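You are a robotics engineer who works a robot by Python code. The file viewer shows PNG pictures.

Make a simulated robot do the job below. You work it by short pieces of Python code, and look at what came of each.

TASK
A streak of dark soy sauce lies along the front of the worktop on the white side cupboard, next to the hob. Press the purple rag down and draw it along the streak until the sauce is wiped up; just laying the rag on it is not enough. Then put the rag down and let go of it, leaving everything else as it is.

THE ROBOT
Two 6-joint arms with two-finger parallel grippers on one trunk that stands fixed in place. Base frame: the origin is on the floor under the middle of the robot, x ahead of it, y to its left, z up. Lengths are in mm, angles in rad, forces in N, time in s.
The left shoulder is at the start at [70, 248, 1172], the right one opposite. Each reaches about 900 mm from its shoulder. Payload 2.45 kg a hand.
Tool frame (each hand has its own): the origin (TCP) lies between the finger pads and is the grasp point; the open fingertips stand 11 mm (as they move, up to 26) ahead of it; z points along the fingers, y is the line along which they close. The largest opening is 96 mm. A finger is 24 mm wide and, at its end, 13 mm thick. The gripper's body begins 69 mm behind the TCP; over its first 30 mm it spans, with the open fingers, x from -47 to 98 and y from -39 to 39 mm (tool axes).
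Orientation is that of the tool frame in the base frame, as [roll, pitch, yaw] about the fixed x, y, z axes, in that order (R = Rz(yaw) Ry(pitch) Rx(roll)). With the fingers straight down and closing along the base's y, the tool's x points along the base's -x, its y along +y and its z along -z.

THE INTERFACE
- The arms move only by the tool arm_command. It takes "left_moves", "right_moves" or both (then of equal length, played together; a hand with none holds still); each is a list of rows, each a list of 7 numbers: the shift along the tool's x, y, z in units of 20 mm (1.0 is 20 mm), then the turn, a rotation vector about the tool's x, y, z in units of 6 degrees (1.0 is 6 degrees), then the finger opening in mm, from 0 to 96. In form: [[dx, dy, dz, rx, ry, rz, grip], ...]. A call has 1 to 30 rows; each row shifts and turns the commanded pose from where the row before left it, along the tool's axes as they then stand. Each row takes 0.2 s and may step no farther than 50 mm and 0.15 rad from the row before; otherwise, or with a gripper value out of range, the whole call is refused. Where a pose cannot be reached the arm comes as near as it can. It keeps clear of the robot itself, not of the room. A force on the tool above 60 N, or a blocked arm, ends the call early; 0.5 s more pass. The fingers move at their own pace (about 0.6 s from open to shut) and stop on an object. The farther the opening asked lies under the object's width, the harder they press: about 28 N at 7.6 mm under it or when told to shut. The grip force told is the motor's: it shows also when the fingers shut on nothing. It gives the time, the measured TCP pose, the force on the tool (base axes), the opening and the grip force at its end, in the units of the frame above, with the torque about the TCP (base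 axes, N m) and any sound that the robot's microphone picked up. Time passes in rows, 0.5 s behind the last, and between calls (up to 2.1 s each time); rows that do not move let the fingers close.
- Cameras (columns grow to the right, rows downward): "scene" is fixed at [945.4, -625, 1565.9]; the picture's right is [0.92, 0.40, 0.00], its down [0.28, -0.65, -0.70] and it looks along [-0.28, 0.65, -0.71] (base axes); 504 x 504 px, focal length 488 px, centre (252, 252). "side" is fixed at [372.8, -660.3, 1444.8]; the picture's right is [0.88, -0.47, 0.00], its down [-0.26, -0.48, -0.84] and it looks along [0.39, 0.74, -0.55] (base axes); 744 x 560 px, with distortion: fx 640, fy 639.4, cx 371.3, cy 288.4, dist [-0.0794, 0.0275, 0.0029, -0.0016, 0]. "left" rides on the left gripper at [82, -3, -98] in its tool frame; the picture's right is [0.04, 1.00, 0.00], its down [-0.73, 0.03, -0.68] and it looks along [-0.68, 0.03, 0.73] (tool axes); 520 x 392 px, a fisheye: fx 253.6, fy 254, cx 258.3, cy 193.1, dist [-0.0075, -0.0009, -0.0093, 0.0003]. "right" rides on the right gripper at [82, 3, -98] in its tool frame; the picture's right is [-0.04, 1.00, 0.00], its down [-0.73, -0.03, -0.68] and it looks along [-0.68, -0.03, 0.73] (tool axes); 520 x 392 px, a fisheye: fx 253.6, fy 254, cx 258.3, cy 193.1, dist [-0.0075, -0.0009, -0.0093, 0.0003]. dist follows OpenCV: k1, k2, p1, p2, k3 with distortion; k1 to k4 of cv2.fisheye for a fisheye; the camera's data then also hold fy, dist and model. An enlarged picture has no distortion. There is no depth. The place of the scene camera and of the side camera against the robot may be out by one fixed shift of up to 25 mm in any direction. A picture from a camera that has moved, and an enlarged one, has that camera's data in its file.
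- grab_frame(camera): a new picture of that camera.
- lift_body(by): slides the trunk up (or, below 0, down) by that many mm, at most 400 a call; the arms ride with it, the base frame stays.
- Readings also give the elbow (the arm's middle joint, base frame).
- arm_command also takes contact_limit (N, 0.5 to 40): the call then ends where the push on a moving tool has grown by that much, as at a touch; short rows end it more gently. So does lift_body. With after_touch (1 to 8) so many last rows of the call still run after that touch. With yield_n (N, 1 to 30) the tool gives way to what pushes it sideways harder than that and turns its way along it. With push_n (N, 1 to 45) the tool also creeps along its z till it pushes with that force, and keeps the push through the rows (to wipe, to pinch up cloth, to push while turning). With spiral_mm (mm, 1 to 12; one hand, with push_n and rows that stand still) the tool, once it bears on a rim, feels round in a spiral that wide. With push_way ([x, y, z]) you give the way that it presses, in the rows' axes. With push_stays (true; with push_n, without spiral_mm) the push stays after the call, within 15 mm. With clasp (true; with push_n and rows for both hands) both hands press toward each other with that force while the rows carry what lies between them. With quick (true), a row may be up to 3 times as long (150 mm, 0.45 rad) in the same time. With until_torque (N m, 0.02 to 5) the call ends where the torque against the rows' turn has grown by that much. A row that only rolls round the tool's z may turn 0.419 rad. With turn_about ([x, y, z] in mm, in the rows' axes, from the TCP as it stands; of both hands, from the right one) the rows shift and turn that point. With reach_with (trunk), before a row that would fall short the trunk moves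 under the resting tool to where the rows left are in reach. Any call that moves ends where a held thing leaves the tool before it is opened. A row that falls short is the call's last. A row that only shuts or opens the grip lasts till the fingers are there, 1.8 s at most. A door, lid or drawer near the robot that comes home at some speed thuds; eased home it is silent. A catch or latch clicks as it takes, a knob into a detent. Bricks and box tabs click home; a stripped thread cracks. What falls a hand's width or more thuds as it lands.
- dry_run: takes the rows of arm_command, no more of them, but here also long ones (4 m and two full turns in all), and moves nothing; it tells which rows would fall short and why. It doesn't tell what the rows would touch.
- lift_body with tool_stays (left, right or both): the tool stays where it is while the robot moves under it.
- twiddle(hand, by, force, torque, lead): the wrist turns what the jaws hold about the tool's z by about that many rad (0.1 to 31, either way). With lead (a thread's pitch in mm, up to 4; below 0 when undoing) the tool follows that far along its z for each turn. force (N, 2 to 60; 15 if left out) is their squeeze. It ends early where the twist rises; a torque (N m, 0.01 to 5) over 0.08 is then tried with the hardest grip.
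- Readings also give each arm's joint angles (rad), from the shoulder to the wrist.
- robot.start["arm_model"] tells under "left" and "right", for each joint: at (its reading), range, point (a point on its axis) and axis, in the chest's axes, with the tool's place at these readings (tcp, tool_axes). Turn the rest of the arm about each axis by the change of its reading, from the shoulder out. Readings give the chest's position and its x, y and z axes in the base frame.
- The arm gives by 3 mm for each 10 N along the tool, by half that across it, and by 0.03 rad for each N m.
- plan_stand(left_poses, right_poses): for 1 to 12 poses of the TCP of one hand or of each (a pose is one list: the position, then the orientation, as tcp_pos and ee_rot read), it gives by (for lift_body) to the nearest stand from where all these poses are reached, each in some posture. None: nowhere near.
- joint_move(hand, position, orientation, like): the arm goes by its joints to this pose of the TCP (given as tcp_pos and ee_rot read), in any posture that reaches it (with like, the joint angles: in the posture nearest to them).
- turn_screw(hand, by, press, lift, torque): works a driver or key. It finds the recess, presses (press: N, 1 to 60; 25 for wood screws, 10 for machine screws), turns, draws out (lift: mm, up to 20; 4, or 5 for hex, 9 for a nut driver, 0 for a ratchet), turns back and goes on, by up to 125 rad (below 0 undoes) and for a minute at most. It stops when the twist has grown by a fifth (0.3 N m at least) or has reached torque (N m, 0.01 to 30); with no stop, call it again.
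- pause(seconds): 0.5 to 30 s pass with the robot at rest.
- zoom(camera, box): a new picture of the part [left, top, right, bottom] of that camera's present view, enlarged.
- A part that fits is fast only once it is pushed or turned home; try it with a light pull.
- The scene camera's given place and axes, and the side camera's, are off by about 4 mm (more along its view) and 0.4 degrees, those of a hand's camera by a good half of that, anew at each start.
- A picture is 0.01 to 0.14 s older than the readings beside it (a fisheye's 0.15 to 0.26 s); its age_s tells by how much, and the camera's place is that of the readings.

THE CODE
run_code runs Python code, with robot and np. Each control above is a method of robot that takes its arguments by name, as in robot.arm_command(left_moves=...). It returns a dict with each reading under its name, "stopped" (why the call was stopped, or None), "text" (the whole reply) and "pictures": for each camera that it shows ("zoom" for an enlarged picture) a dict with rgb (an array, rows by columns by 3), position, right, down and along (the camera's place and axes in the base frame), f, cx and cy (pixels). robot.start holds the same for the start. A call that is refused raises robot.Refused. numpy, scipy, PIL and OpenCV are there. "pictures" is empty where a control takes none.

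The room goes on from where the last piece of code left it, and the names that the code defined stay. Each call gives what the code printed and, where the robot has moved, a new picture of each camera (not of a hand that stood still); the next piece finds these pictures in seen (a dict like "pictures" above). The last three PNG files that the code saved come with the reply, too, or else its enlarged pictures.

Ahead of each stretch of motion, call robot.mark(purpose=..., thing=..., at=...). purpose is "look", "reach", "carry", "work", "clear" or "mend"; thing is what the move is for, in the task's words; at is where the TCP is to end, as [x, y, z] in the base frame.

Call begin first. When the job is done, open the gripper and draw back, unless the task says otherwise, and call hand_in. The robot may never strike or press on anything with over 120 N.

Request:
begin()

```text
The code runs in /workdir/runs/start0.
time: 0.0
left_tcp_pos: [564.6, 273.7, 1108.4]
left_ee_rot: [-3.141, -0.003, -3.141]
left_contact_force: [0.6, 0.2, 0.0]
left_moment: [-0.02, -0.02, 0.0]
left_opening: 95.9
left_grasp_force: 0.1
left_joint angles: [2.597, 0.065, 0.0, 1.662, -0.07, -0.932, 0.007]
left_elbow: [288.6, 274.5, 1478.3]
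right_tcp_pos: [615.3, -192.2, 1117.6]
right_ee_rot: [3.141, -0.002, -3.141]
right_contact_force: [-0.3, -1.1, 0.2]
right_moment: [0.0, 0.01, -0.01]
right_opening: 96.1
right_grasp_force: 0.0
right_joint angles: [2.484, -0.12, 0.0, 1.412, 0.108, -1.068, 0.021]
right_elbow: [320.7, -203.1, 1448.5]
trunk travel left (down, up): [-657.0, 183.0]
chest position: [4.7, 1.5, 1172.0]
chest axes: [[1.0, 0.0, -0.0041], [0.0, 1.0, -0.0004], [0.0041, 0.0004, 1.0]]
at 0 s; pictures: scene, right, left, side
```

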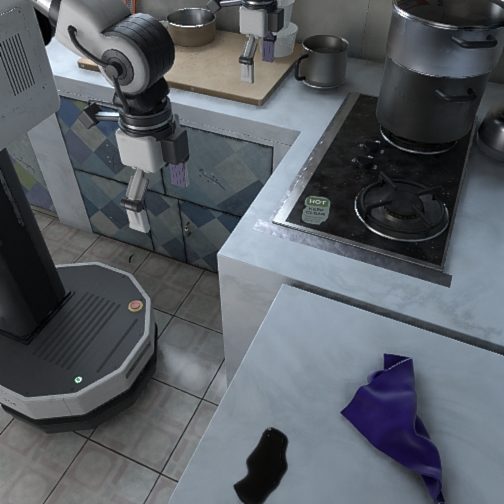

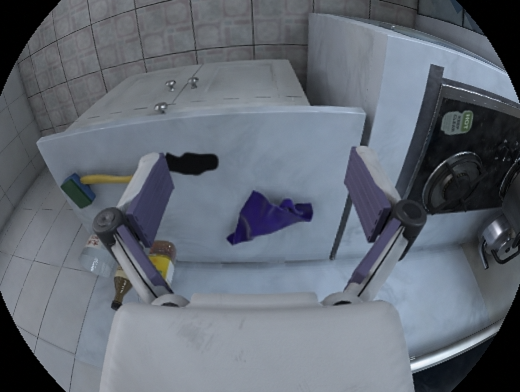

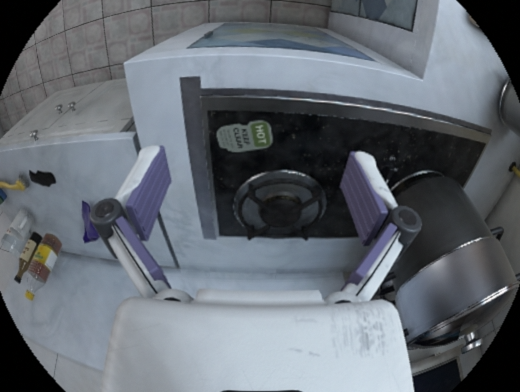

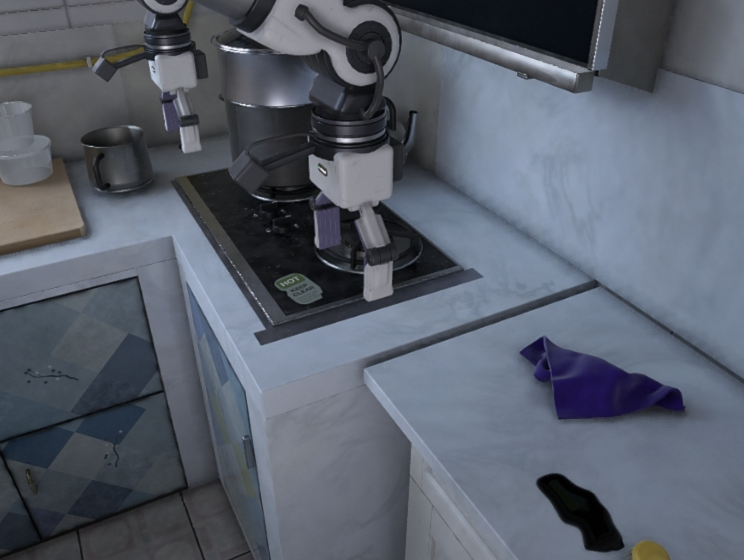

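```python
from PIL import Image
import cv2
print(robot.start.keys())
for k,v in robot.start['pictures'].items():
    print(k,{a:b for a,b in v.items() if a!='rgb'})
print(robot.start['arm_model']['right'])
z1=robot.zoom(camera='side',box=[490,300,730,480])
z2=robot.zoom(camera='scene',box=[310,334,480,504])
z3=robot.zoom(camera='right',box=[200,160,340,265])
for z in (z1,z2,z3):
    print({a:b for a,b in z['pictures']['zoom'].items() if a!='rgb'}, z['pictures']['zoom']['rgb'].shape)
```

```text
dict_keys(['stopped', 'text', 'time', 'left_tcp_pos', 'left_ee_rot', 'left_contact_force', 'left_moment', 'left_opening', 'left_grasp_force', 'left_joint angles', 'left_elbow', 'right_tcp_pos', 'right_ee_rot', 'right_contact_force', 'right_moment', 'right_opening', 'right_grasp_force', 'right_joint angles', 'right_elbow', 'trunk travel left (down, up)', 'chest position', 'chest axes', 'pictures', 'arm_model'])
scene {'position': array([ 945.4, -625. , 1565.9]), 'right': array([0.9165, 0.4001, 0.    ]), 'down': array([ 0.2839, -0.6503, -0.7046]), 'along': array([-0.2819,  0.6458, -0.7096]), 'f': 487.9, 'cx': 252.0, 'cy': 252.0, 'age_s': 0.063}
right {'position': array([ 533.7, -190.9, 1214.7]), 'right': array([ 4.000e-02,  9.992e-01, -5.000e-04]), 'down': array([ 0.7334, -0.029 ,  0.6792]), 'along': array([ 0.6786, -0.0276, -0.734 ]), 'f': 253.6, 'cx': 258.3, 'cy': 193.1, 'fy': 254.0, 'dist': array([-0.0075, -0.0009, -0.0093,  0.0003]), 'model': 'fisheye', 'age_s': 0.191}
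left {'position': array([ 482.7,  268.9, 1205.6]), 'right': array([-4.070e-02,  9.992e-01, -5.000e-04]), 'down': array([0.7352, 0.0302, 0.6771]), 'along': array([ 0.6766,  0.0272, -0.7358]), 'f': 253.6, 'cx': 258.3, 'cy': 193.1, 'fy': 254.0, 'dist': array([-0.0075, -0.0009, -0.0093,  0.0003]), 'model': 'fisheye', 'age_s': 0.183}
side {'position': array([ 372.8, -660.3, 1444.8]), 'right': array([ 0.8822, -0.4709,  0.    ]), 'down': array([-0.2579, -0.4831, -0.8367]), 'along': array([ 0.394 ,  0.7382, -0.5476]), 'f': 640.0, 'cx': 371.3, 'cy': 288.4, 'fy': 639.4, 'dist': array([-0.0794,  0.0275,  0.0029, -0.0016,  0.    ]), 'model': 'radial', 'age_s': 0.052}
{'at': [2.48395, -0.12025, 0.0, 1.41215, 0.10838, -1.06762, 0.02164], 'range': [[-1.15192, 2.96706], [-0.40143, 2.56563], [0.0, 0.0], [0.03491, 2.51327], [-2.86234, 2.86234], [-2.00713, 2.00713], [-3.00197, 3.00197]], 'point': [[65.2, -176.4, 0.5], [65.2, -248.7, 0.4], [133.2, -235.2, 89.3], [316.6, -203.7, 277.8], [418.8, -198.1, 257.5], [604.9, -194.1, 156.8], [605.2, -194.1, 101.8]], 'axis': [[0.0, -1.0, -0.0004], [0.7939, 0.0002, -0.608], [0.0, 0.0, 0.0], [-0.0729, 0.9928, -0.0948], [0.8793, 0.0191, -0.4759], [0.0216, -0.9998, -0.0003], [0.0072, 0.0004, -1.0]], 'slides': [False, False, False, False, False, False, False], 'tcp': [606.3, -194.0, -49.8], 'tool_axes': [[-1.0, 0.0001, -0.0072], [0.0001, 1.0, 0.0004], [0.0072, 0.0004, -1.0]]}
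{'position': array([ 372.8, -660.3, 1444.8]), 'right': array([ 0.8822, -0.4709,  0.    ]), 'down': array([-0.2579, -0.4831, -0.8367]), 'along': array([ 0.394 ,  0.7382, -0.5476]), 'f': 1899.4, 'cx': -353.7, 'cy': -26.6, 'age_s': 0.052} (564, 744, 3)
{'position': array([ 945.4, -625. , 1565.9]), 'right': array([0.9165, 0.4001, 0.    ]), 'down': array([ 0.2839, -0.6503, -0.7046]), 'along': array([-0.2819,  0.6458, -0.7096]), 'f': 1446.6, 'cx': -172.0, 'cy': -243.1, 'age_s': 0.063} (504, 504, 3)
{'position': array([ 533.7, -190.9, 1214.7]), 'right': array([ 4.000e-02,  9.992e-01, -5.000e-04]), 'down': array([ 0.7334, -0.029 ,  0.6792]), 'along': array([ 0.6786, -0.0276, -0.734 ]), 'f': 888.9, 'cx': 213.8, 'cy': 186.0, 'age_s': 0.191} (520, 520, 3)
at 0 s; pictures: 002_zoom.png, 003_zoom.png, 004_zoom.png
```

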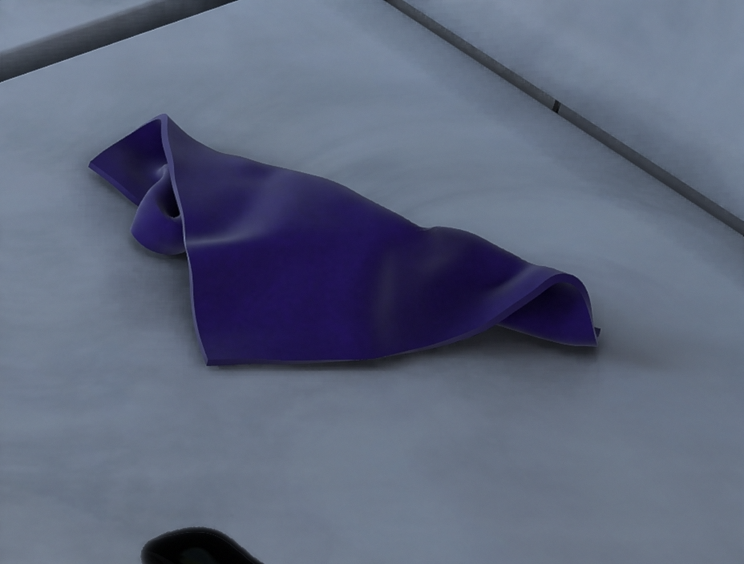

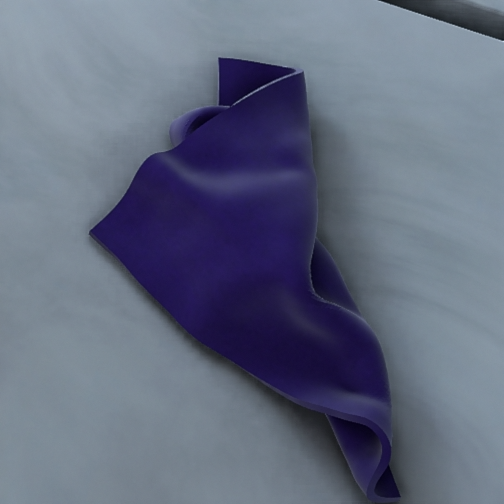

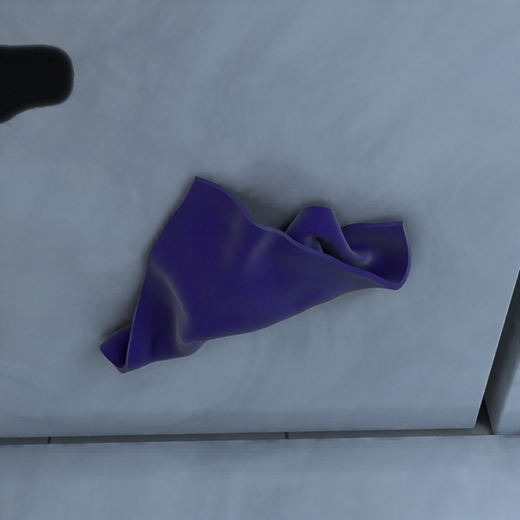

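```python
def ray(c,u,v):
    fx=c['f']; fy=c.get('fy',fx)
    K=np.array([[fx,0,c['cx']],[0,fy,c['cy']],[0,0,1.]])
    p=np.array([[[u,v]]],float)
    m=c.get('model')
    if m=='fisheye': q=cv2.fisheye.undistortPoints(p,K,np.array(c['dist'],float))[0,0]
    elif m=='radial': q=cv2.undistortPoints(p,K,np.array(c['dist'],float))[0,0]
    else: q=np.array([(u-c['cx'])/fx,(v-c['cy'])/fy])
    d=q[0]*np.array(c['right'])+q[1]*np.array(c['down'])+np.array(c['along'])
    return np.array(c['position'],float),d/np.linalg.norm(d)
def tri(obs):
    A=np.zeros((3,3));b=np.zeros(3);rs=[]
    for c,u,v in obs:
        o,d=ray(c,u,v);M=np.eye(3)-np.outer(d,d);A+=M;b+=M@o;rs.append((o,M))
    p=np.linalg.solve(A,b)
    return p.round(1),[round(float(np.linalg.norm(M@(p-o))),1) for o,M in rs]
def onz(c,u,v,z):
    o,d=ray(c,u,v);return (o+d*(z-o[2])/d[2]).round(1)
def proj(c,P):
    P=np.atleast_2d(np.array(P,float))-c['position']
    X=np.stack([P@c['right'],P@c['down'],P@c['along']],1)
    fx=c['f']; fy=c.get('fy',fx)
    K=np.array([[fx,0,c['cx']],[0,fy,c['cy']],[0,0,1.]])
    m=c.get('model')
    if m=='fisheye': return cv2.fisheye.projectPoints(X[None],np.zeros(3),np.zeros(3),K,np.array(c['dist'],float))[0][0]
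    if m=='radial': return cv2.projectPoints(X,np.zeros(3),np.zeros(3),K,np.array(c['dist'],float))[0][:,0]
    return X[:,:2]/X[:,2:]*[fx,fy]+[c['cx'],c['cy']]
S,C,R=[z['pictures']['zoom'] for z in (z1,z2,z3)]
for n,o in dict(front=[(S,208,364),(C,90,234),(R,196,177)],left=[(S,89,166),(C,219,58),(R,402,221)],peak=[(S,164,115),(C,303,70),(R,397,288)],far=[(S,600,329),(C,400,497),(R,100,347)]).items():
    print(n,tri(o),tri(o[:2]),tri(o[1:]),tri([o[0],o[2]]))
P0=robot.start['pictures']
o=[(P0['side'],364,369),(P0['scene'],283,284),(P0['right'],365,113)]
print('corner',tri(o),tri(o[:2]),tri(o[1:]))
z4=robot.zoom(camera='side',box=[500,410,700,560])
z5=robot.zoom(camera='scene',box=[180,384,300,504])
z6=robot.zoom(camera='right',box=[50,90,250,240])
```

```text
front (array([ 921.9, -211.8,  790.2]), [5.9, 5.4, 7.1]) (array([ 926.5, -203.1,  782.1]), [2.4, 2.4]) (array([ 924.4, -214.2,  788. ]), [5.3, 5.3]) (array([ 905.9, -217. ,  805.3]), [1.3, 1.3])
left (array([962.4, -73.7, 796.8]), [6.8, 6.4, 9.3]) (array([967.7, -60.9, 788. ]), [1.8, 1.8]) (array([965.2, -76. , 794.8]), [7.1, 7.1]) (array([938.2, -87.8, 818.1]), [2.2, 2.2])
peak (array([1010.1,  -74.9,  814.8]), [6.9, 6.3, 9.4]) (array([1016.1,  -62. ,  806.3]), [1.8, 1.8]) (array([1013. ,  -77.4,  812.8]), [7.1, 7.1]) (array([984.6, -88.5, 834.5]), [2.7, 2.7])
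far (array([1098.4, -291. ,  796.9]), [8.5, 9.7, 13.9]) (array([1109.7, -278.6,  786.1]), [2.7, 2.7]) (array([1102.2, -294.9,  792.7]), [10.9, 10.9]) (array([1069.1, -296.2,  815.8]), [5.5, 5.5])
corner (array([729.4,  16.4, 789.1]), [8.3, 6.8, 10.1]) (array([730.9,  32.8, 778.6]), [2.3, 2.3]) (array([732.4,  13.5, 787.5]), [7.4, 7.4])
at 0 s; pictures: 005_zoom.png, 006_zoom.png, 007_zoom.png
```

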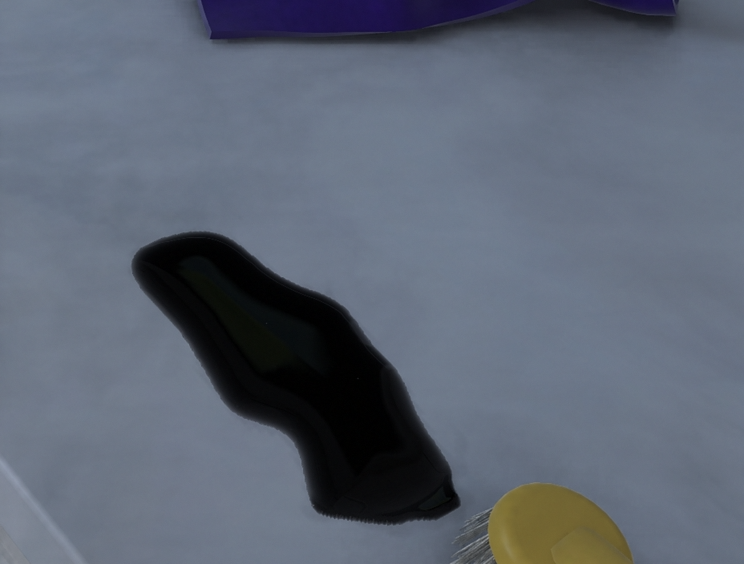

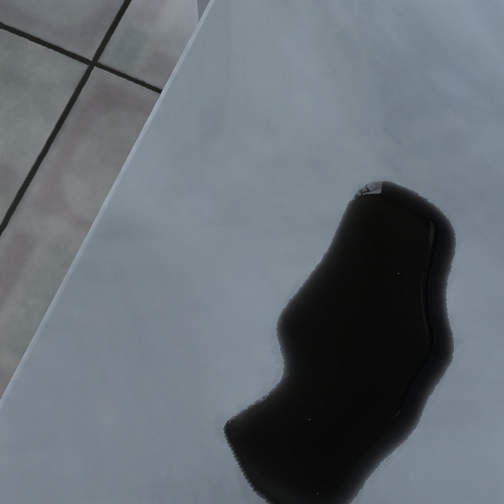

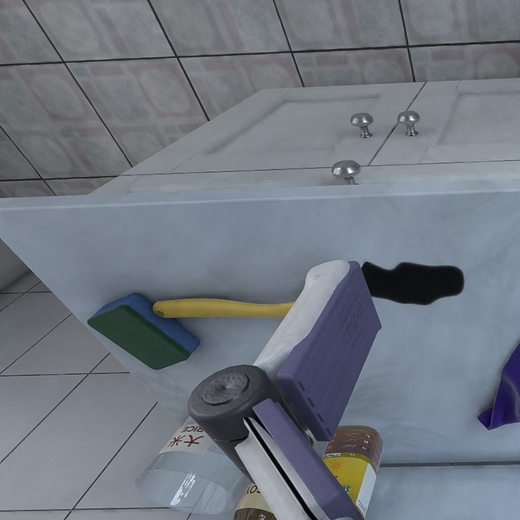

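```python
z7=robot.zoom(camera='left',box=[10,110,170,270])
z8=robot.zoom(camera='right',box=[320,50,500,230])
z9=robot.zoom(camera='left',box=[110,50,300,250])
```

```text
at 0 s; pictures: 008_zoom.png, 009_zoom.png, 010_zoom.png
```

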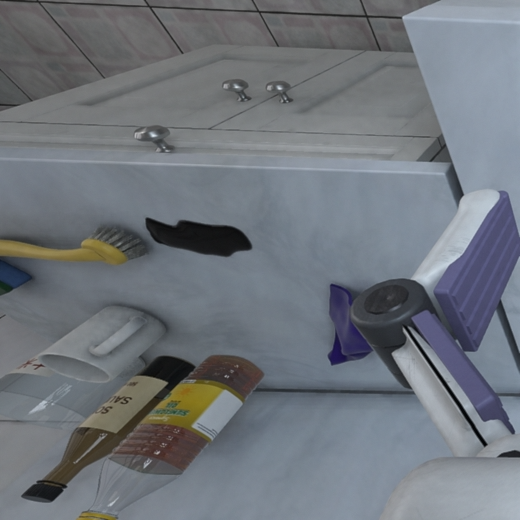

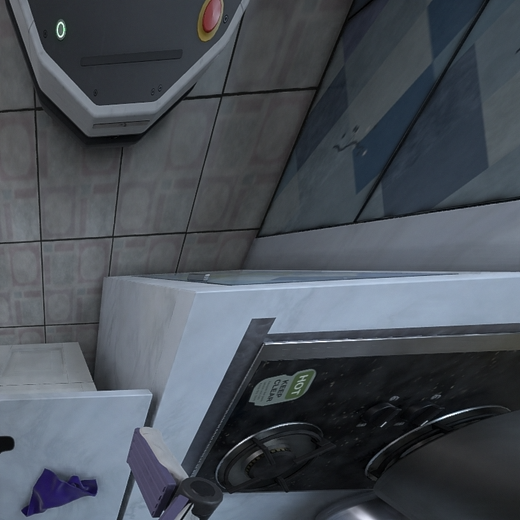

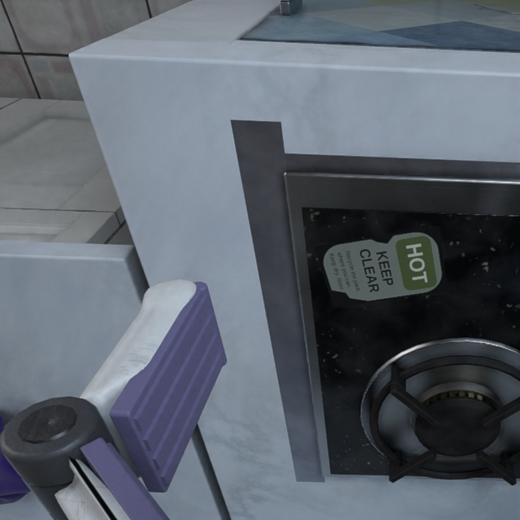

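```python
z10=robot.zoom(camera='side',box=[230,200,510,410])
z11=robot.zoom(camera='scene',box=[200,130,470,400])
z12=robot.zoom(camera='side',box=[580,470,744,560])
```

```text
at 0 s; pictures: 011_zoom.png, 012_zoom.png, 013_zoom.png
```

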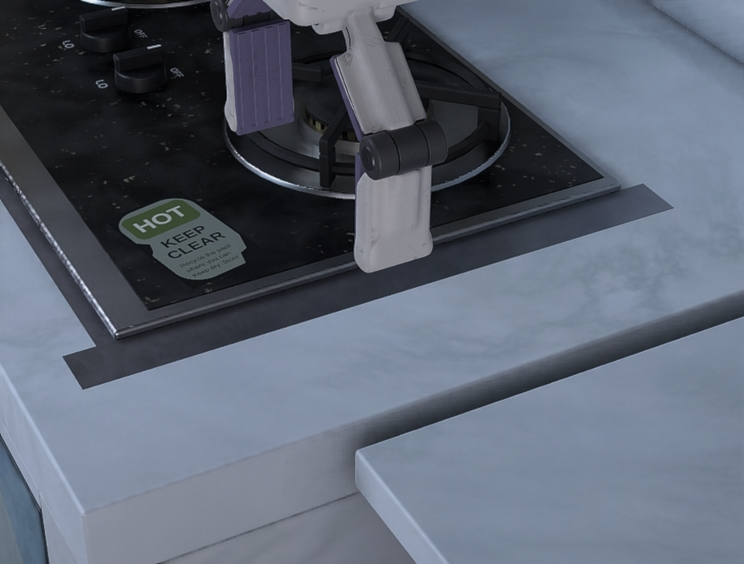

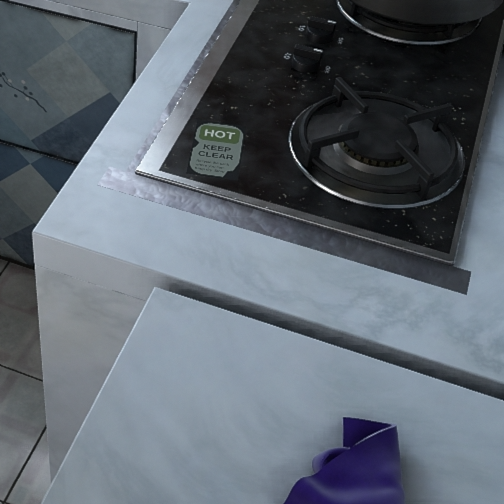

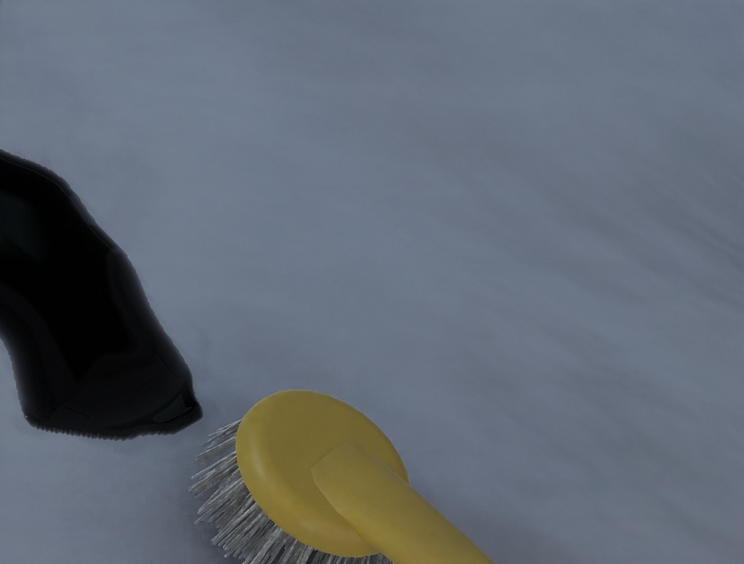

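```python
from scipy.optimize import least_squares
from scipy.spatial.transform import Rotation as Rot
Z={i:globals()['z%d'%i]['pictures']['zoom'] for i in range(1,13)}
cam={1:'side',2:'scene',3:'right',4:'side',5:'scene',6:'right',7:'left',8:'right',9:'left',10:'side',11:'scene',12:'side'}
pts=dict(front=[(1,208,364),(2,90,234),(3,196,177),(7,331,284)],left=[(1,89,166),(2,219,58),(3,402,221)],peak=[(1,164,115),(2,303,70),(3,397,288)],far=[(1,600,329),(2,400,497),(3,100,347)],
 corner=[(10,357,451),(11,155,288),(8,151,393),(7,450,168),(9,133,248)],
 hobcorner=[(10,84,513),(11,33,233),(8,197,292),(7,403,17),(9,70,55)],
 tape1=[(10,82,389),(11,98,186),(8,252,319),(9,231,120)],
 tape2=[(10,63,356),(8,276,317),(9,281,122)],
 tape3=[(10,674,208),(11,467,294),(9,296,481)],
 tape4=[(10,643,184),(11,471,271),(9,325,482)],
 O=[(10,160,219),(11,219,133),(8,301,383),(9,417,263)],
 st=[(4,316,512),(5,225,428),(6,364,261),(7,146,218)])
names=list(pts);cn=['scene','side','left','right']
def adj(c,name,x):
    i=cn.index(name);c=dict(c)
    t=x[3+6*i:6+6*i];r=Rot.from_rotvec(x[6+6*i:9+6*i])
    c['position']=np.array(c['position'])+t+(x[:3] if i<2 else 0)
    for k in('right','down','along'):c[k]=r.apply(c[k])
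    return c
def res(x):
    r=list(x[:3]/15)
    for i in range(4):
        s=1 if i<2 else .55
        r+=list(x[3+6*i:6+6*i]/(3*s))+list(x[6+6*i:9+6*i]/(0.005*s))
    for j,n in enumerate(names):
        P=x[27+3*j:30+3*j]
        for k,u,v in pts[n]:
            r+=list((proj(adj(Z[k],cam[k],x),P)[0]-[u,v])/1.3)
    return np.array(r)
x0=np.r_[np.zeros(27),np.concatenate([tri([(Z[k],u,v) for k,u,v in pts[n]])[0] for n in names])]
sol=least_squares(res,x0,x_scale=np.r_[[1]*3,([1]*3+[.001]*3)*4,[1]*(3*len(names))],loss='soft_l1');X=sol.x
print(sol.cost,X[:3].round(1),X[3:27].reshape(4,6).round(4))
for j,n in enumerate(names):print(n,X[27+3*j:30+3*j].round(1))
# check with fingers
for p in ([615.3-12,-192.2-48-13,1117.6-11],[615.3+12,-192.2-48-13,1117.6-11],[615.3-12,-192.2+48,1117.6-11],[615.3+12,-192.2+48,1117.6-11]):
    print(proj(adj(Z[10],'side',X),p),proj(Z[10],p))
```

```text
31.03684017661096 [  3.4 -12.2  -9.7] [[-3.8570e-01  1.3116e+00 -1.1965e+00  0.0000e+00  3.9000e-03  9.0000e-04]
 [ 5.2470e-01 -1.8597e+00  8.1310e-01 -2.8000e-03 -1.3000e-03 -0.0000e+00]
 [ 2.9160e-01  1.8740e-01  9.7180e-01  3.0000e-04 -1.4000e-03 -1.7000e-03]
 [-3.3450e-01 -7.1700e-02 -8.2600e-01 -7.0000e-04  1.0000e-04  9.0000e-04]]
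front [ 927.1 -220.   778.2]
left [967.4 -80.  784.7]
peak [1015.1  -81.4  803.3]
far [1107.5 -296.1  783.4]
corner [733.   17.9 768.9]
hobcorner [569.3  32.1 780.5]
tape1 [607.2 137.6 781.6]
tape2 [607.1 175.1 782.1]
tape3 [1057.3  136.7  781.8]
tape4 [1057.2  175.   781.6]
O [717.4 283.7 791.4]
st [ 811.  -398.9  776.6]
[[376.98000626 274.86557921]] [[409.03925401 317.04149415]]
[[437.61076078 256.61684932]] [[469.56507629 297.91585919]]
[[245.42432668 135.0756143 ]] [[272.79580192 171.91408981]]
[[300.65074987 120.98869462]] [[327.94719926 157.15670199]]
at 0 s; pictures: none, as the robot has not moved
```

```python
def top(c,z=772,xr=(700,1180),yr=(-620,60),s=1.5,grid=50):
    xs=np.arange(xr[1],xr[0],-1/s);ys=np.arange(yr[1],yr[0],-1/s)
    XX,YY=np.meshgrid(xs,ys,indexing='ij')
    uv=proj(c,np.stack([XX.ravel(),YY.ravel(),np.full(XX.size,z)],1)).reshape(*XX.shape,2).astype(np.float32)
    im=cv2.remap(np.ascontiguousarray(c['rgb']),uv[...,0],uv[...,1],cv2.INTER_LINEAR)
    im=(255*(im/255.)**0.7).astype(np.uint8)
    ov=im.copy()
    for x in range(int(np.ceil(xr[0]/grid))*grid,xr[1],grid):
        r=int((xr[1]-x)*s);cv2.line(ov,(0,r),(im.shape[1],r),(255,255,0),1);cv2.putText(im,str(x),(2,r-2),0,.4,(255,0,0),1);cv2.putText(ov,str(x),(2,r-2),0,.4,(255,0,0),1)
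    for y in range(int(np.ceil(yr[0]/grid))*grid,yr[1],grid):
        q=int((yr[1]-y)*s);cv2.line(ov,(q,0),(q,im.shape[0]),(255,255,0),1);cv2.putText(im,str(y),(q+2,12),0,.4,(255,0,0),1);cv2.putText(ov,str(y),(q+2,12),0,.4,(255,0,0),1)
    return cv2.addWeighted(im,.7,ov,.3,0)
Image.fromarray(top(adj(P0['scene'],'scene',X),z=776)).save('t_scene.png')
Image.fromarray(top(adj(P0['side'],'side',X))).save('t_side.png')
Image.fromarray(top(adj(Z[7],'left',X),yr=(-800,-100))).save('t_left.png')
for pitch in (0,.3,.5,.7):
  for p in ([990,-190,785],[830,-400,785],[830,-260,785]):
    Rm=Rot.from_euler('y',-pitch)*Rot.from_euler('xyz',[np.pi,0,np.pi])
    r=robot.plan_stand(right_poses=[list(p)+list(Rm.as_euler('xyz'))]);print(pitch,p,r['text'])
```

```text
0 [990, -190, 785] by: None
0 [830, -400, 785] by: None
0 [830, -260, 785] by: None
0.3 [990, -190, 785] by: None
0.3 [830, -400, 785] by: None
0.3 [830, -260, 785] by: None
0.5 [990, -190, 785] by: None
0.5 [830, -400, 785] by: None
0.5 [830, -260, 785] by: None
0.7 [990, -190, 785] by: None
0.7 [830, -400, 785] by: -200.0
0.7 [830, -260, 785] by: -200.0
at 0 s; pictures: scene, side, t_scene.png, t_side.png, t_left.png
```

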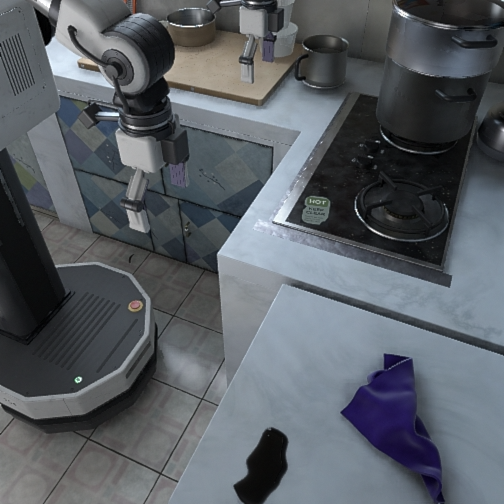

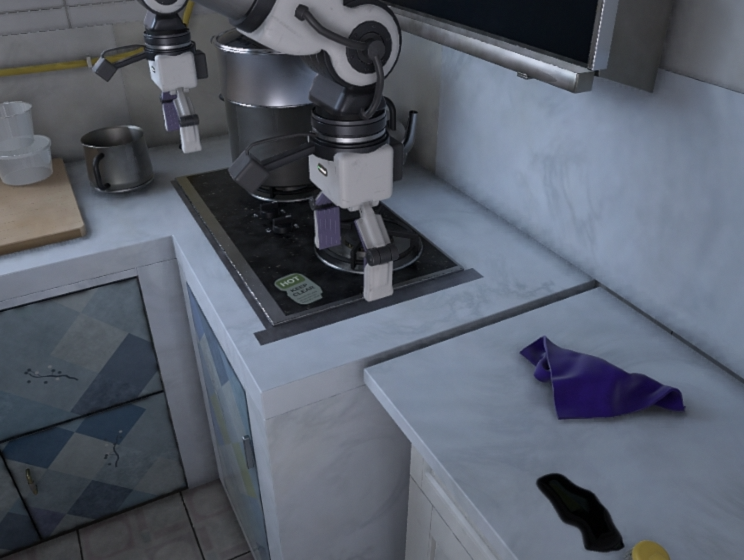

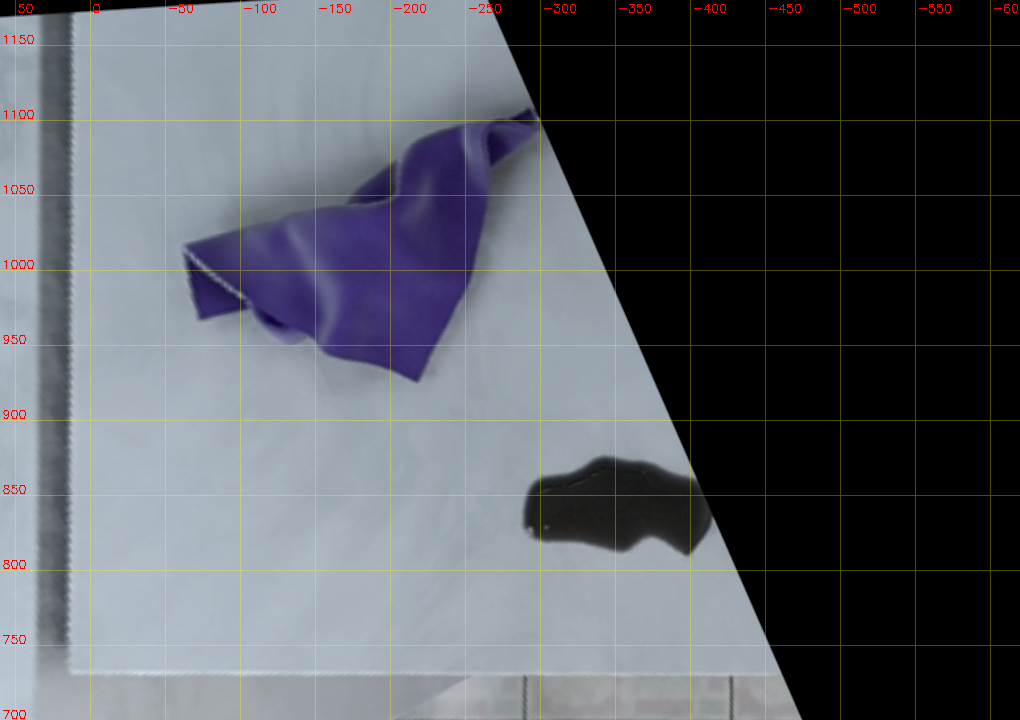

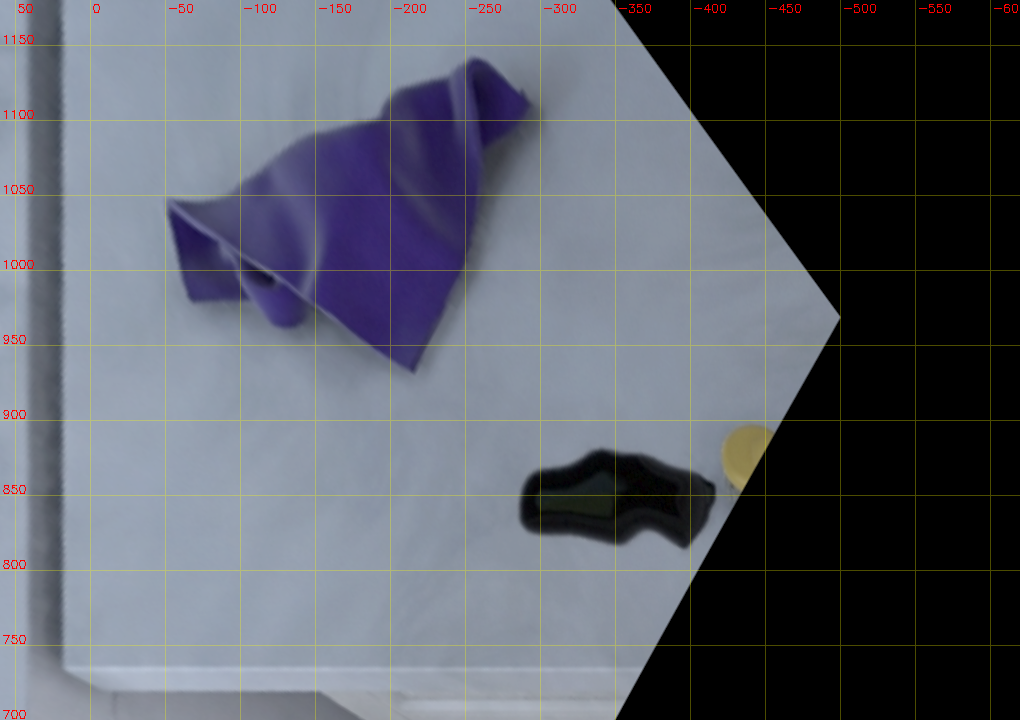

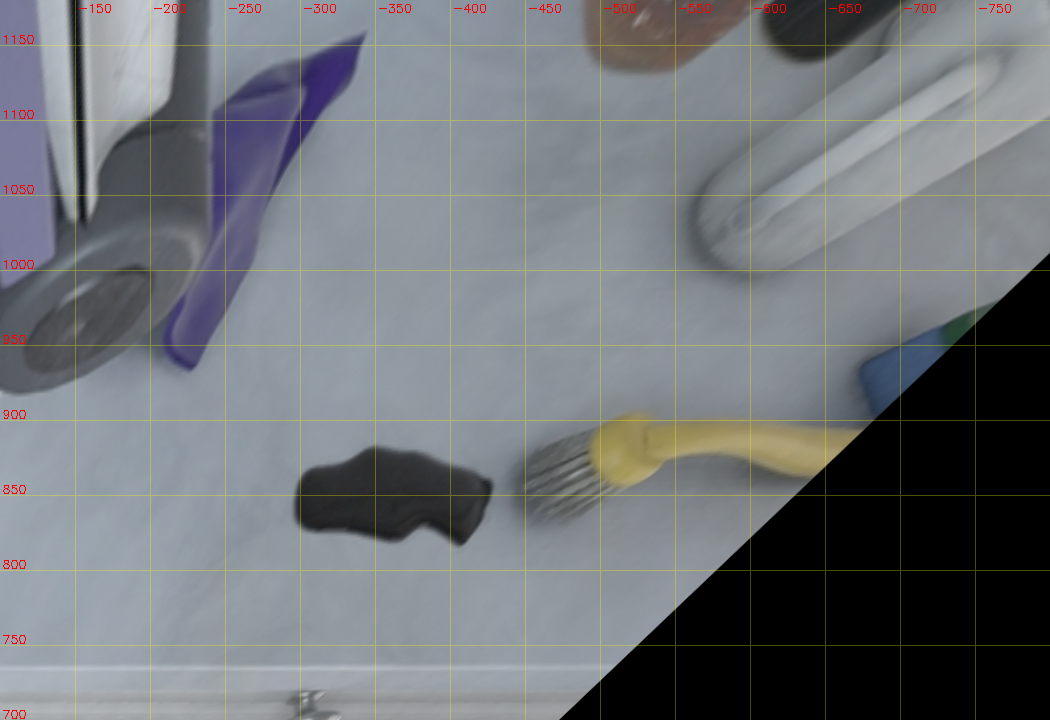

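```python
AM=robot.start['arm_model']
def fk(q,hand='right',pts=False):
    m=AM[hand];Rr=np.eye(3);t=np.zeros(3);P=[]
    for i in range(7):
        a=np.array(m['axis'][i]);p=np.array(m['point'][i])
        P.append(Rr@p+t)
        if np.linalg.norm(a)<.5: continue
        r=Rot.from_rotvec(a/np.linalg.norm(a)*(q[i]-m['at'][i])).as_matrix()
        t=t+Rr@(p-r@p);Rr=Rr@r
    T=Rr@np.array(m['tcp'])+t;A=Rr@np.array(m['tool_axes']).T
    return (T,A,np.array(P)) if pts else (T,A)
q0=np.array(AM['right']['at'])
for e in (0.035,.1,.2,.3,.4,.5,.6,.8):
    q=q0.copy();q[3]=e;T,A,P=fk(q,pts=True);print(e,np.linalg.norm(P[5]-P[1]),np.linalg.norm(T-P[5]))
def ori(pitch,yaw=0,roll=0):
    return Rot.from_euler('z',yaw)*Rot.from_euler('y',-pitch)*Rot.from_euler('xyz',[np.pi,0,np.pi])*Rot.from_euler('z',roll)
for pitch in (.6,.8,.9,1.0,1.1,1.2,1.3,1.4,1.5):
  out=[]
  for x in (850,880,900,920,930,940,950,960,980):
    r=robot.plan_stand(right_poses=[[x,-220,790]+list(ori(pitch).as_euler('xyz'))]);out.append((x,r['by']))
  print(pitch,out)
```

```text
0.035 688.0419311445237 206.60476761197938
0.1 689.3075071392668 206.60476761197933
0.2 689.8451133195452 206.60476761197933
0.3 688.6734357125878 206.60476761197936
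0.4 685.7954795653919 206.6047676119794
0.5 681.2186288109532 206.6047676119794
0.6 674.9546328982716 206.6047676119794
0.8 657.4339004560072 206.60476761197933
0.6 [(850, None), (880, None), (900, None), (920, None), (930, None), (940, None), (950, None), (960, None), (980, None)]
0.8 [(850, -200.0), (880, None), (900, None), (920, None), (930, None), (940, None), (950, None), (960, None), (980, None)]
0.9 [(850, -200.0), (880, -200.0), (900, None), (920, None), (930, None), (940, None), (950, None), (960, None), (980, None)]
1.0 [(850, -200.0), (880, -200.0), (900, None), (920, None), (930, None), (940, None), (950, None), (960, None), (980, None)]
1.1 [(850, -300.0), (880, -300.0), (900, -300.0), (920, None), (930, None), (940, None), (950, None), (960, None), (980, None)]
1.2 [(850, -300.0), (880, -300.0), (900, -300.0), (920, None), (930, None), (940, None), (950, None), (960, None), (980, None)]
1.3 [(850, -300.0), (880, -300.0), (900, -300.0), (920, -300.0), (930, None), (940, None), (950, None), (960, None), (980, None)]
1.4 [(850, -300.0), (880, -300.0), (900, -300.0), (920, -300.0), (930, None), (940, None), (950, None), (960, None), (980, None)]
1.5 [(850, -300.0), (880, -300.0), (900, -300.0), (920, -300.0), (930, None), (940, None), (950, None), (960, None), (980, None)]
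at 0 s; pictures: scene, side
```

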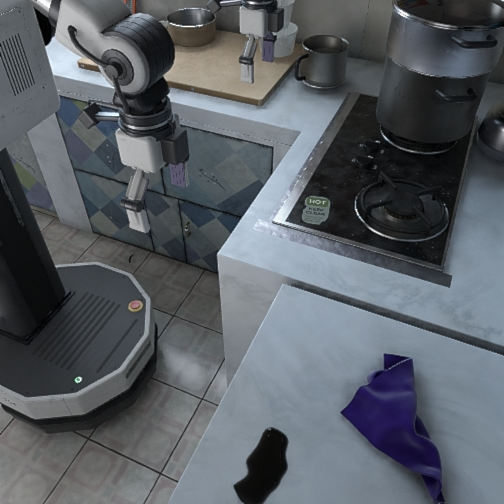

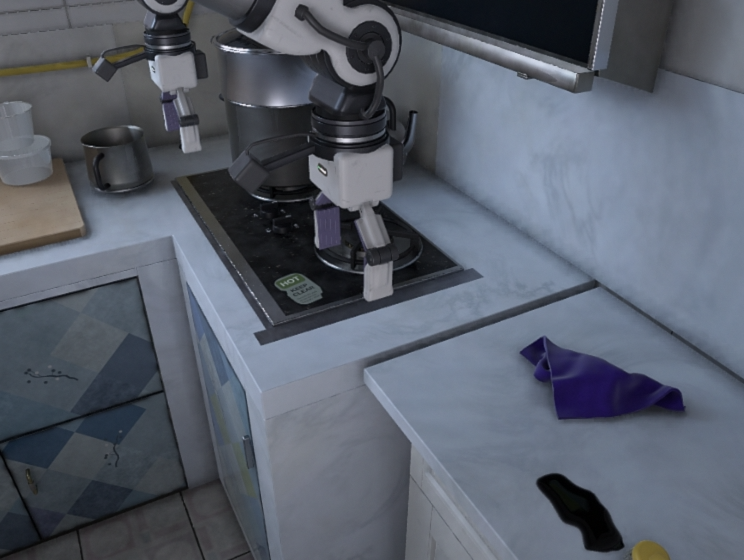

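```python
state=robot.start
def cur(st=None,hand='right'):
    st=st or state
    return np.array(st[hand+'_tcp_pos'],float),Rot.from_euler('xyz',st[hand+'_ee_rot'])
def rows_from(p,r,poses):
    rows=[]
    for P,Rr,g in poses:
        d=r.inv().apply(np.array(P)-p)/20;w=(r.inv()*Rr).as_rotvec()/np.radians(6)
        rows.append([float(a) for a in (*d,*w,g)]);p=np.array(P,float);r=Rr
    return rows
p0,r0=cur()
for roll in (0,2.95,-2.95,np.pi,-np.pi):
  for x in (910,925,935,942,955):
    pit=1.1;P1=np.array([x,-200,1078.])
    poses=[(p0+(P1-p0)*s,ori(pit*s,0.05*s,roll*s),96) for s in np.linspace(0,1,26)[1:]]
    r=robot.dry_run(right_moves=rows_from(p0,r0,poses));print(roll,x,r['text'])
```

```text
0 910 every row is in reach
0 925 every row is in reach
0 935 every row is in reach
0 942 every row is in reach
0 955 right hand would fall short: row 25 (row 25: the arm is stretched; short by 14.0 mm and 0.035 rad; no clear posture reaches the last pose from here; with reach_with the robot looks for a place from which the rows are in reach)
2.95 910 every row is in reach
2.95 925 every row is in reach
2.95 935 every row is in reach
2.95 942 every row is in reach
2.95 955 right hand would fall short: row 25 (row 25: the arm is stretched; short by 14.0 mm and 0.122 rad; no clear posture reaches the last pose from here; with reach_with the robot looks for a place from which the rows are in reach)
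-2.95 910 every row is in reach
-2.95 925 every row is in reach
-2.95 935 every row is in reach
-2.95 942 every row is in reach
-2.95 955 right hand would fall short: row 25 (row 25: the arm is stretched; short by 14.0 mm and 0.122 rad; no clear posture reaches the last pose from here; with reach_with the robot looks for a place from which the rows are in reach)
3.141592653589793 910 every row is in reach
3.141592653589793 925 every row is in reach
3.141592653589793 935 every row is in reach
3.141592653589793 942 right hand would fall short: row 25 (row 25: joint 6 at its end (1 is at the shoulder); short by 8.0 mm and 0.07 rad; no clear posture reaches the last pose from here; with reach_with the robot looks for a place from which the rows are in reach)
3.141592653589793 955 right hand would fall short: row 25 (row 25: joint 6 at its end (1 is at the shoulder); short by 15.0 mm and 0.14 rad; no clear posture reaches the last pose from here; with reach_with the robot looks for a place from which the rows are in reach)
-3.141592653589793 910 every row is in reach
-3.141592653589793 925 every row is in reach
-3.141592653589793 935 every row is in reach
-3.141592653589793 942 right hand would fall short: row 25 (row 25: joint 6 at its end (1 is at the shoulder); short by 6.0 mm and 0.052 rad; no clear posture reaches the last pose from here; with reach_with the robot looks for a place from which the rows are in reach)
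-3.141592653589793 955 right hand would fall short: row 25 (row 25: joint 6 at its end (1 is at the shoulder); short by 14.0 mm and 0.122 rad; no clear posture reaches the last pose from here; with reach_with the robot looks for a place from which the rows are in reach)
at 0 s; pictures: scene, side
```

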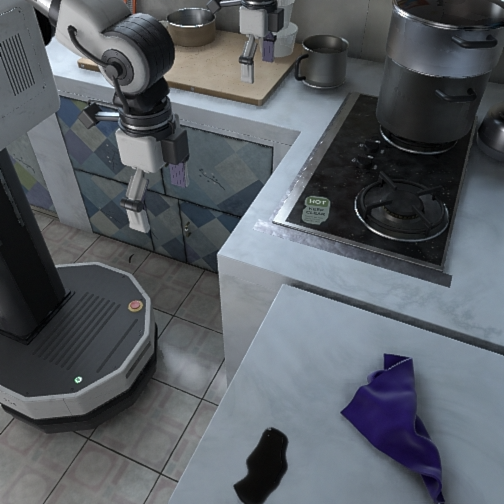

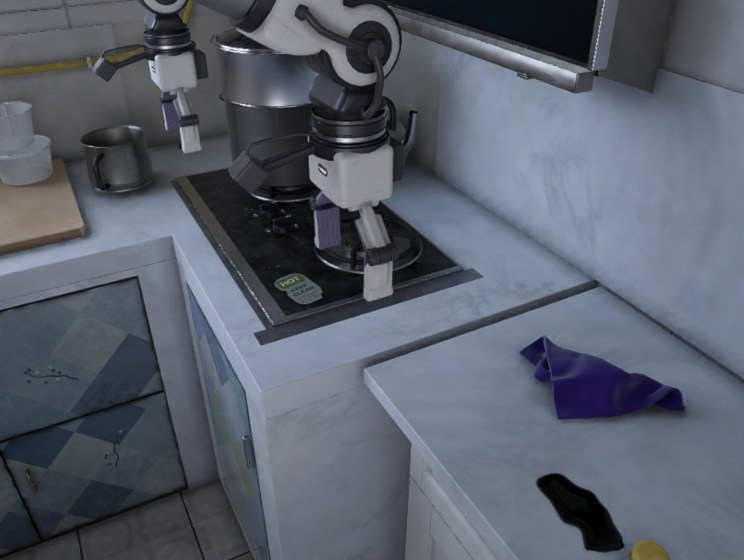

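```python
g1=robot.zoom(camera='side',box=[200,60,480,320])['pictures']['zoom']
g2=robot.zoom(camera='scene',box=[70,80,230,240])['pictures']['zoom']
g3=robot.zoom(camera='side',box=[70,0,250,165])['pictures']['zoom']
```

```text
at 0 s; pictures: 135_zoom.png, 136_zoom.png, 137_zoom.png
```

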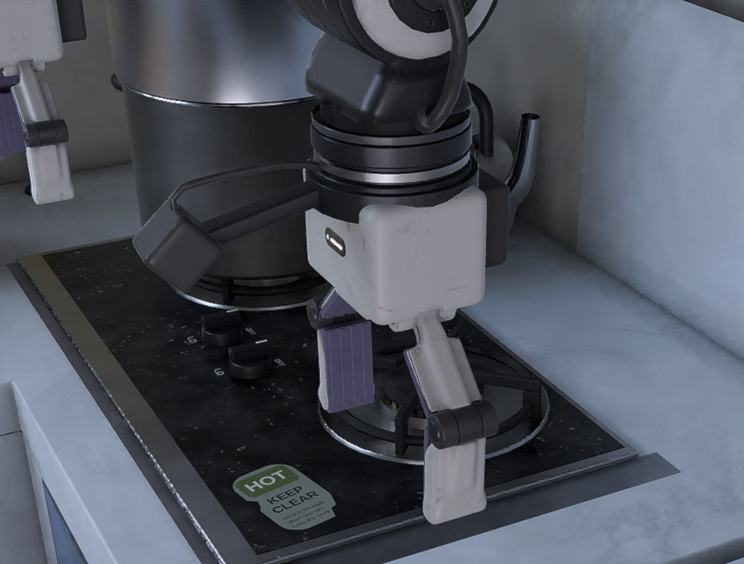

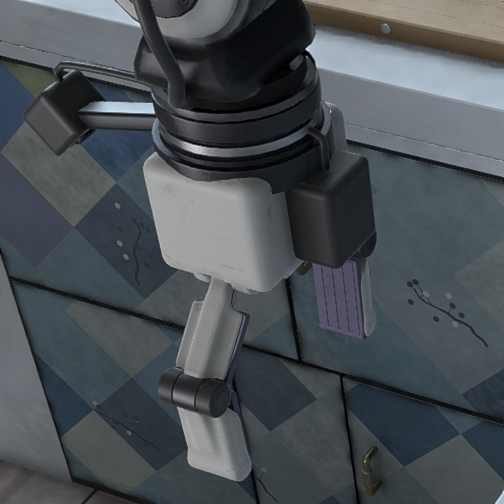

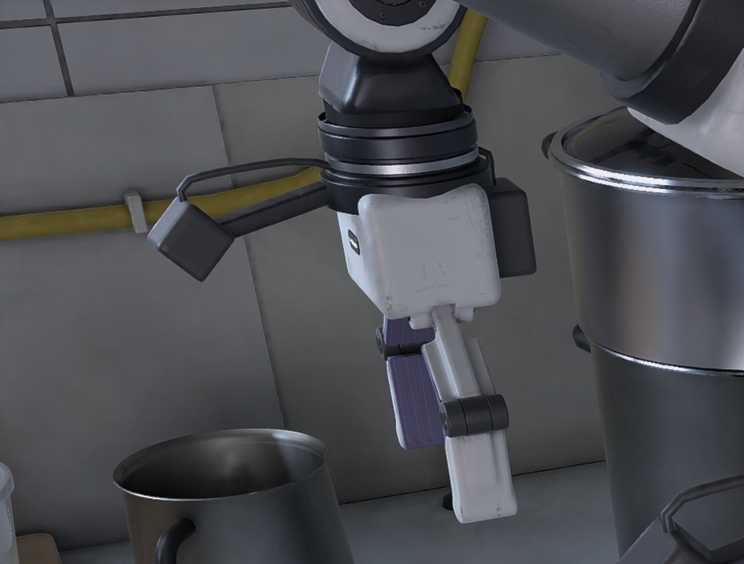

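```python
a1,a2=adj(g1,'side',X),adj(g2,'scene',X)
for n,o in dict(box=[(a1,507,263),(a2,331,269)],tipf=[(a1,485,509),(a2,243,483)],tipb=[(a1,429,525),(a2,189,468)],body=[(a1,484,301),(a2,262,295)]).items():
    p,e=tri(o);print(n,r0.inv().apply(p-p0).round(1),e)
s_,c_,r_=adj(S,'side',X),adj(C,'scene',X),adj(R,'right',X)
for n,o in dict(e1=[(s_,186,245),(c_,151,155),(r_,255,222)],e2=[(s_,376,358),(c_,197,340),(r_,149,256)],e3=[(s_,495,322),(c_,310,407),(r_,136,318)]).items():
    print(n,tri(o))
```

```text
box [-41.2 -19.4 -82.8] [0.3, 0.3]
tipf [ -9.7 -60.3   9.2] [0.0, 0.0]
tipb [ 17.4 -60.6   9.5] [0.6, 0.6]
body [-19.8 -37.9 -77. ] [0.2, 0.2]
e1 (array([ 944.1, -178.3,  810.3]), [3.0, 1.9, 4.4])
e2 (array([ 997.5, -257.2,  782.3]), [0.5, 1.3, 1.4])
e3 (array([1058.6, -271.9,  789.9]), [1.0, 1.3, 1.1])
at 0 s; pictures: none, as the robot has not moved
```

```python
rng=np.array(AM['right']['range']);idx=[0,1,3,4,5,6]
CA=np.array(robot.start['chest axes']).T
def ik(P,Rr,chest,qi,hand='right',bounded=False):
    Pc=CA.T@(np.array(P,float)-chest);Ac=CA.T@Rr.as_matrix()
    def f(v):
        q=np.zeros(7);q[idx]=v;T,A=fk(q,hand)
        return np.r_[T-Pc,200*Rot.from_matrix(A@Ac.T).as_rotvec()]
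    s=least_squares(f,np.array(qi,float)[idx]);q=np.zeros(7);q[idx]=s.x
    return q.round(2),round(float(np.linalg.norm(s.fun)),1)
ch=np.array([3.7,1.5,912])
for sg in (1,-1):
  print('sign',sg)
  for P,pit,yaws in (([935,-195,797],1.1,(-.1,-.05,0,.1,.15,.2)),([830,-200,800],.78,(-.3,-.2,0,.2)),([830,-410,800],.78,(-.35,-.3,-.2,0,.2))):
    for yw in yaws:
        print(P,pit,yw,ik(P,ori(pit,yw,np.pi),ch,[1.7,0,0,.6,0,-.4,3.0*sg]))
print(ik(robot.start['left_tcp_pos'],cur(hand='left')[1],ch,robot.start['left_joint angles'],'left'),AM['left']['range'])
```

```text
sign 1
[935, -195, 797] 1.1 -0.1 (array([ 1.71, -0.1 ,  0.  ,  0.37, -0.62, -0.3 ,  3.84]), 0.0)
[935, -195, 797] 1.1 -0.05 (array([ 1.73, -0.09,  0.  ,  0.41, -0.5 , -0.25,  3.7 ]), 0.0)
[935, -195, 797] 1.1 0 (array([ 1.74, -0.08,  0.  ,  0.43, -0.3 , -0.21,  3.48]), 0.0)
[935, -195, 797] 1.1 0.1 (array([ 1.74, -0.05,  0.  ,  0.44,  0.24, -0.2 ,  2.89]), 0.0)
[935, -195, 797] 1.1 0.15 (array([ 1.73, -0.04,  0.  ,  0.42,  0.46, -0.23,  2.64]), 0.0)
[935, -195, 797] 1.1 0.2 (array([ 1.72, -0.02,  0.  ,  0.39,  0.61, -0.28,  2.48]), 0.0)
[830, -200, 800] 0.78 -0.3 (array([ 2.09, -0.16,  0.  ,  1.03, -0.63, -0.42,  4.11]), 0.0)
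[830, -200, 800] 0.78 -0.2 (array([ 2.11, -0.14,  0.  ,  1.06, -0.53, -0.34,  3.93]), 0.0)
[830, -200, 800] 0.78 0 (array([ 2.13, -0.09,  0.  ,  1.1 , -0.08, -0.24,  3.3 ]), 0.0)
[830, -200, 800] 0.78 0.2 (array([ 2.12, -0.03,  0.  ,  1.09,  0.49, -0.28,  2.56]), 0.0)
[830, -410, 800] 0.78 -0.35 (array([2.08, 0.2 , 0.  , 0.98, 2.56, 0.36, 0.61]), 0.0)
[830, -410, 800] 0.78 -0.3 (array([ 2.08,  0.21,  0.  ,  0.99, -0.49, -0.33,  3.62]), 0.0)
[830, -410, 800] 0.78 -0.2 (array([ 2.09,  0.24,  0.  ,  1.  , -0.26, -0.31,  3.3 ]), 0.0)
[830, -410, 800] 0.78 0 (array([ 2.08,  0.29,  0.  ,  0.97,  0.22, -0.35,  2.66]), 0.0)
[830, -410, 800] 0.78 0.2 (array([ 2.04,  0.33,  0.  ,  0.88,  0.49, -0.5 ,  2.25]), 0.0)
sign -1
[935, -195, 797] 1.1 -0.1 (array([ 1.71, -0.1 ,  0.  ,  0.37, -0.62, -0.3 , -2.44]), 0.0)
[935, -195, 797] 1.1 -0.05 (array([ 1.73, -0.09,  0.  ,  0.41, -0.5 , -0.25, -2.58]), 0.0)
[935, -195, 797] 1.1 0 (array([ 1.74, -0.08,  0.  ,  0.43, -0.3 , -0.21, -2.8 ]), 0.0)
[935, -195, 797] 1.1 0.1 (array([ 1.74, -0.05,  0.  ,  0.44,  0.24, -0.2 , -3.39]), 0.0)
[935, -195, 797] 1.1 0.15 (array([ 1.73, -0.04,  0.  ,  0.42,  0.46, -0.23, -3.64]), 0.0)
[935, -195, 797] 1.1 0.2 (array([ 1.72, -0.02,  0.  ,  0.39,  0.61, -0.28, -3.81]), 0.0)
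[830, -200, 800] 0.78 -0.3 (array([ 2.09, -0.16,  0.  ,  1.03, -0.63, -0.42, -2.18]), 0.0)
[830, -200, 800] 0.78 -0.2 (array([ 2.11, -0.14,  0.  ,  1.06, -0.53, -0.34, -2.36]), 0.0)
[830, -200, 800] 0.78 0 (array([ 2.13, -0.09,  0.  ,  1.1 , -0.08, -0.24, -2.98]), 0.0)
[830, -200, 800] 0.78 0.2 (array([ 2.12, -0.03,  0.  ,  1.09,  0.49, -0.28, -3.73]), 0.0)
[830, -410, 800] 0.78 -0.35 (array([ 2.08,  0.2 ,  0.  ,  0.98, -0.58, -0.36, -2.54]), 0.0)
[830, -410, 800] 0.78 -0.3 (array([ 2.08,  0.21,  0.  ,  0.99, -0.49, -0.33, -2.67]), 0.0)
[830, -410, 800] 0.78 -0.2 (array([ 2.09,  0.24,  0.  ,  1.  , -0.26, -0.31, -2.98]), 0.0)
[830, -410, 800] 0.78 0 (array([ 2.08,  0.29,  0.  ,  0.97,  0.22, -0.35, -3.63]), 0.0)
[830, -410, 800] 0.78 0.2 (array([ 2.04,  0.33,  0.  ,  0.88,  0.49, -0.5 , -4.04]), 0.0)
(array([ 2.68,  0.04,  0.  ,  0.95, -0.04, -1.73, -0.02]), 0.0) [[-1.15192, 2.96706], [-0.40143, 2.56563], [0.0, 0.0], [0.03491, 2.51327], [-2.86234, 2.86234], [-2.00713, 2.00713], [-3.00197, 3.00197]]
at 0 s; pictures: none, as the robot has not moved
```

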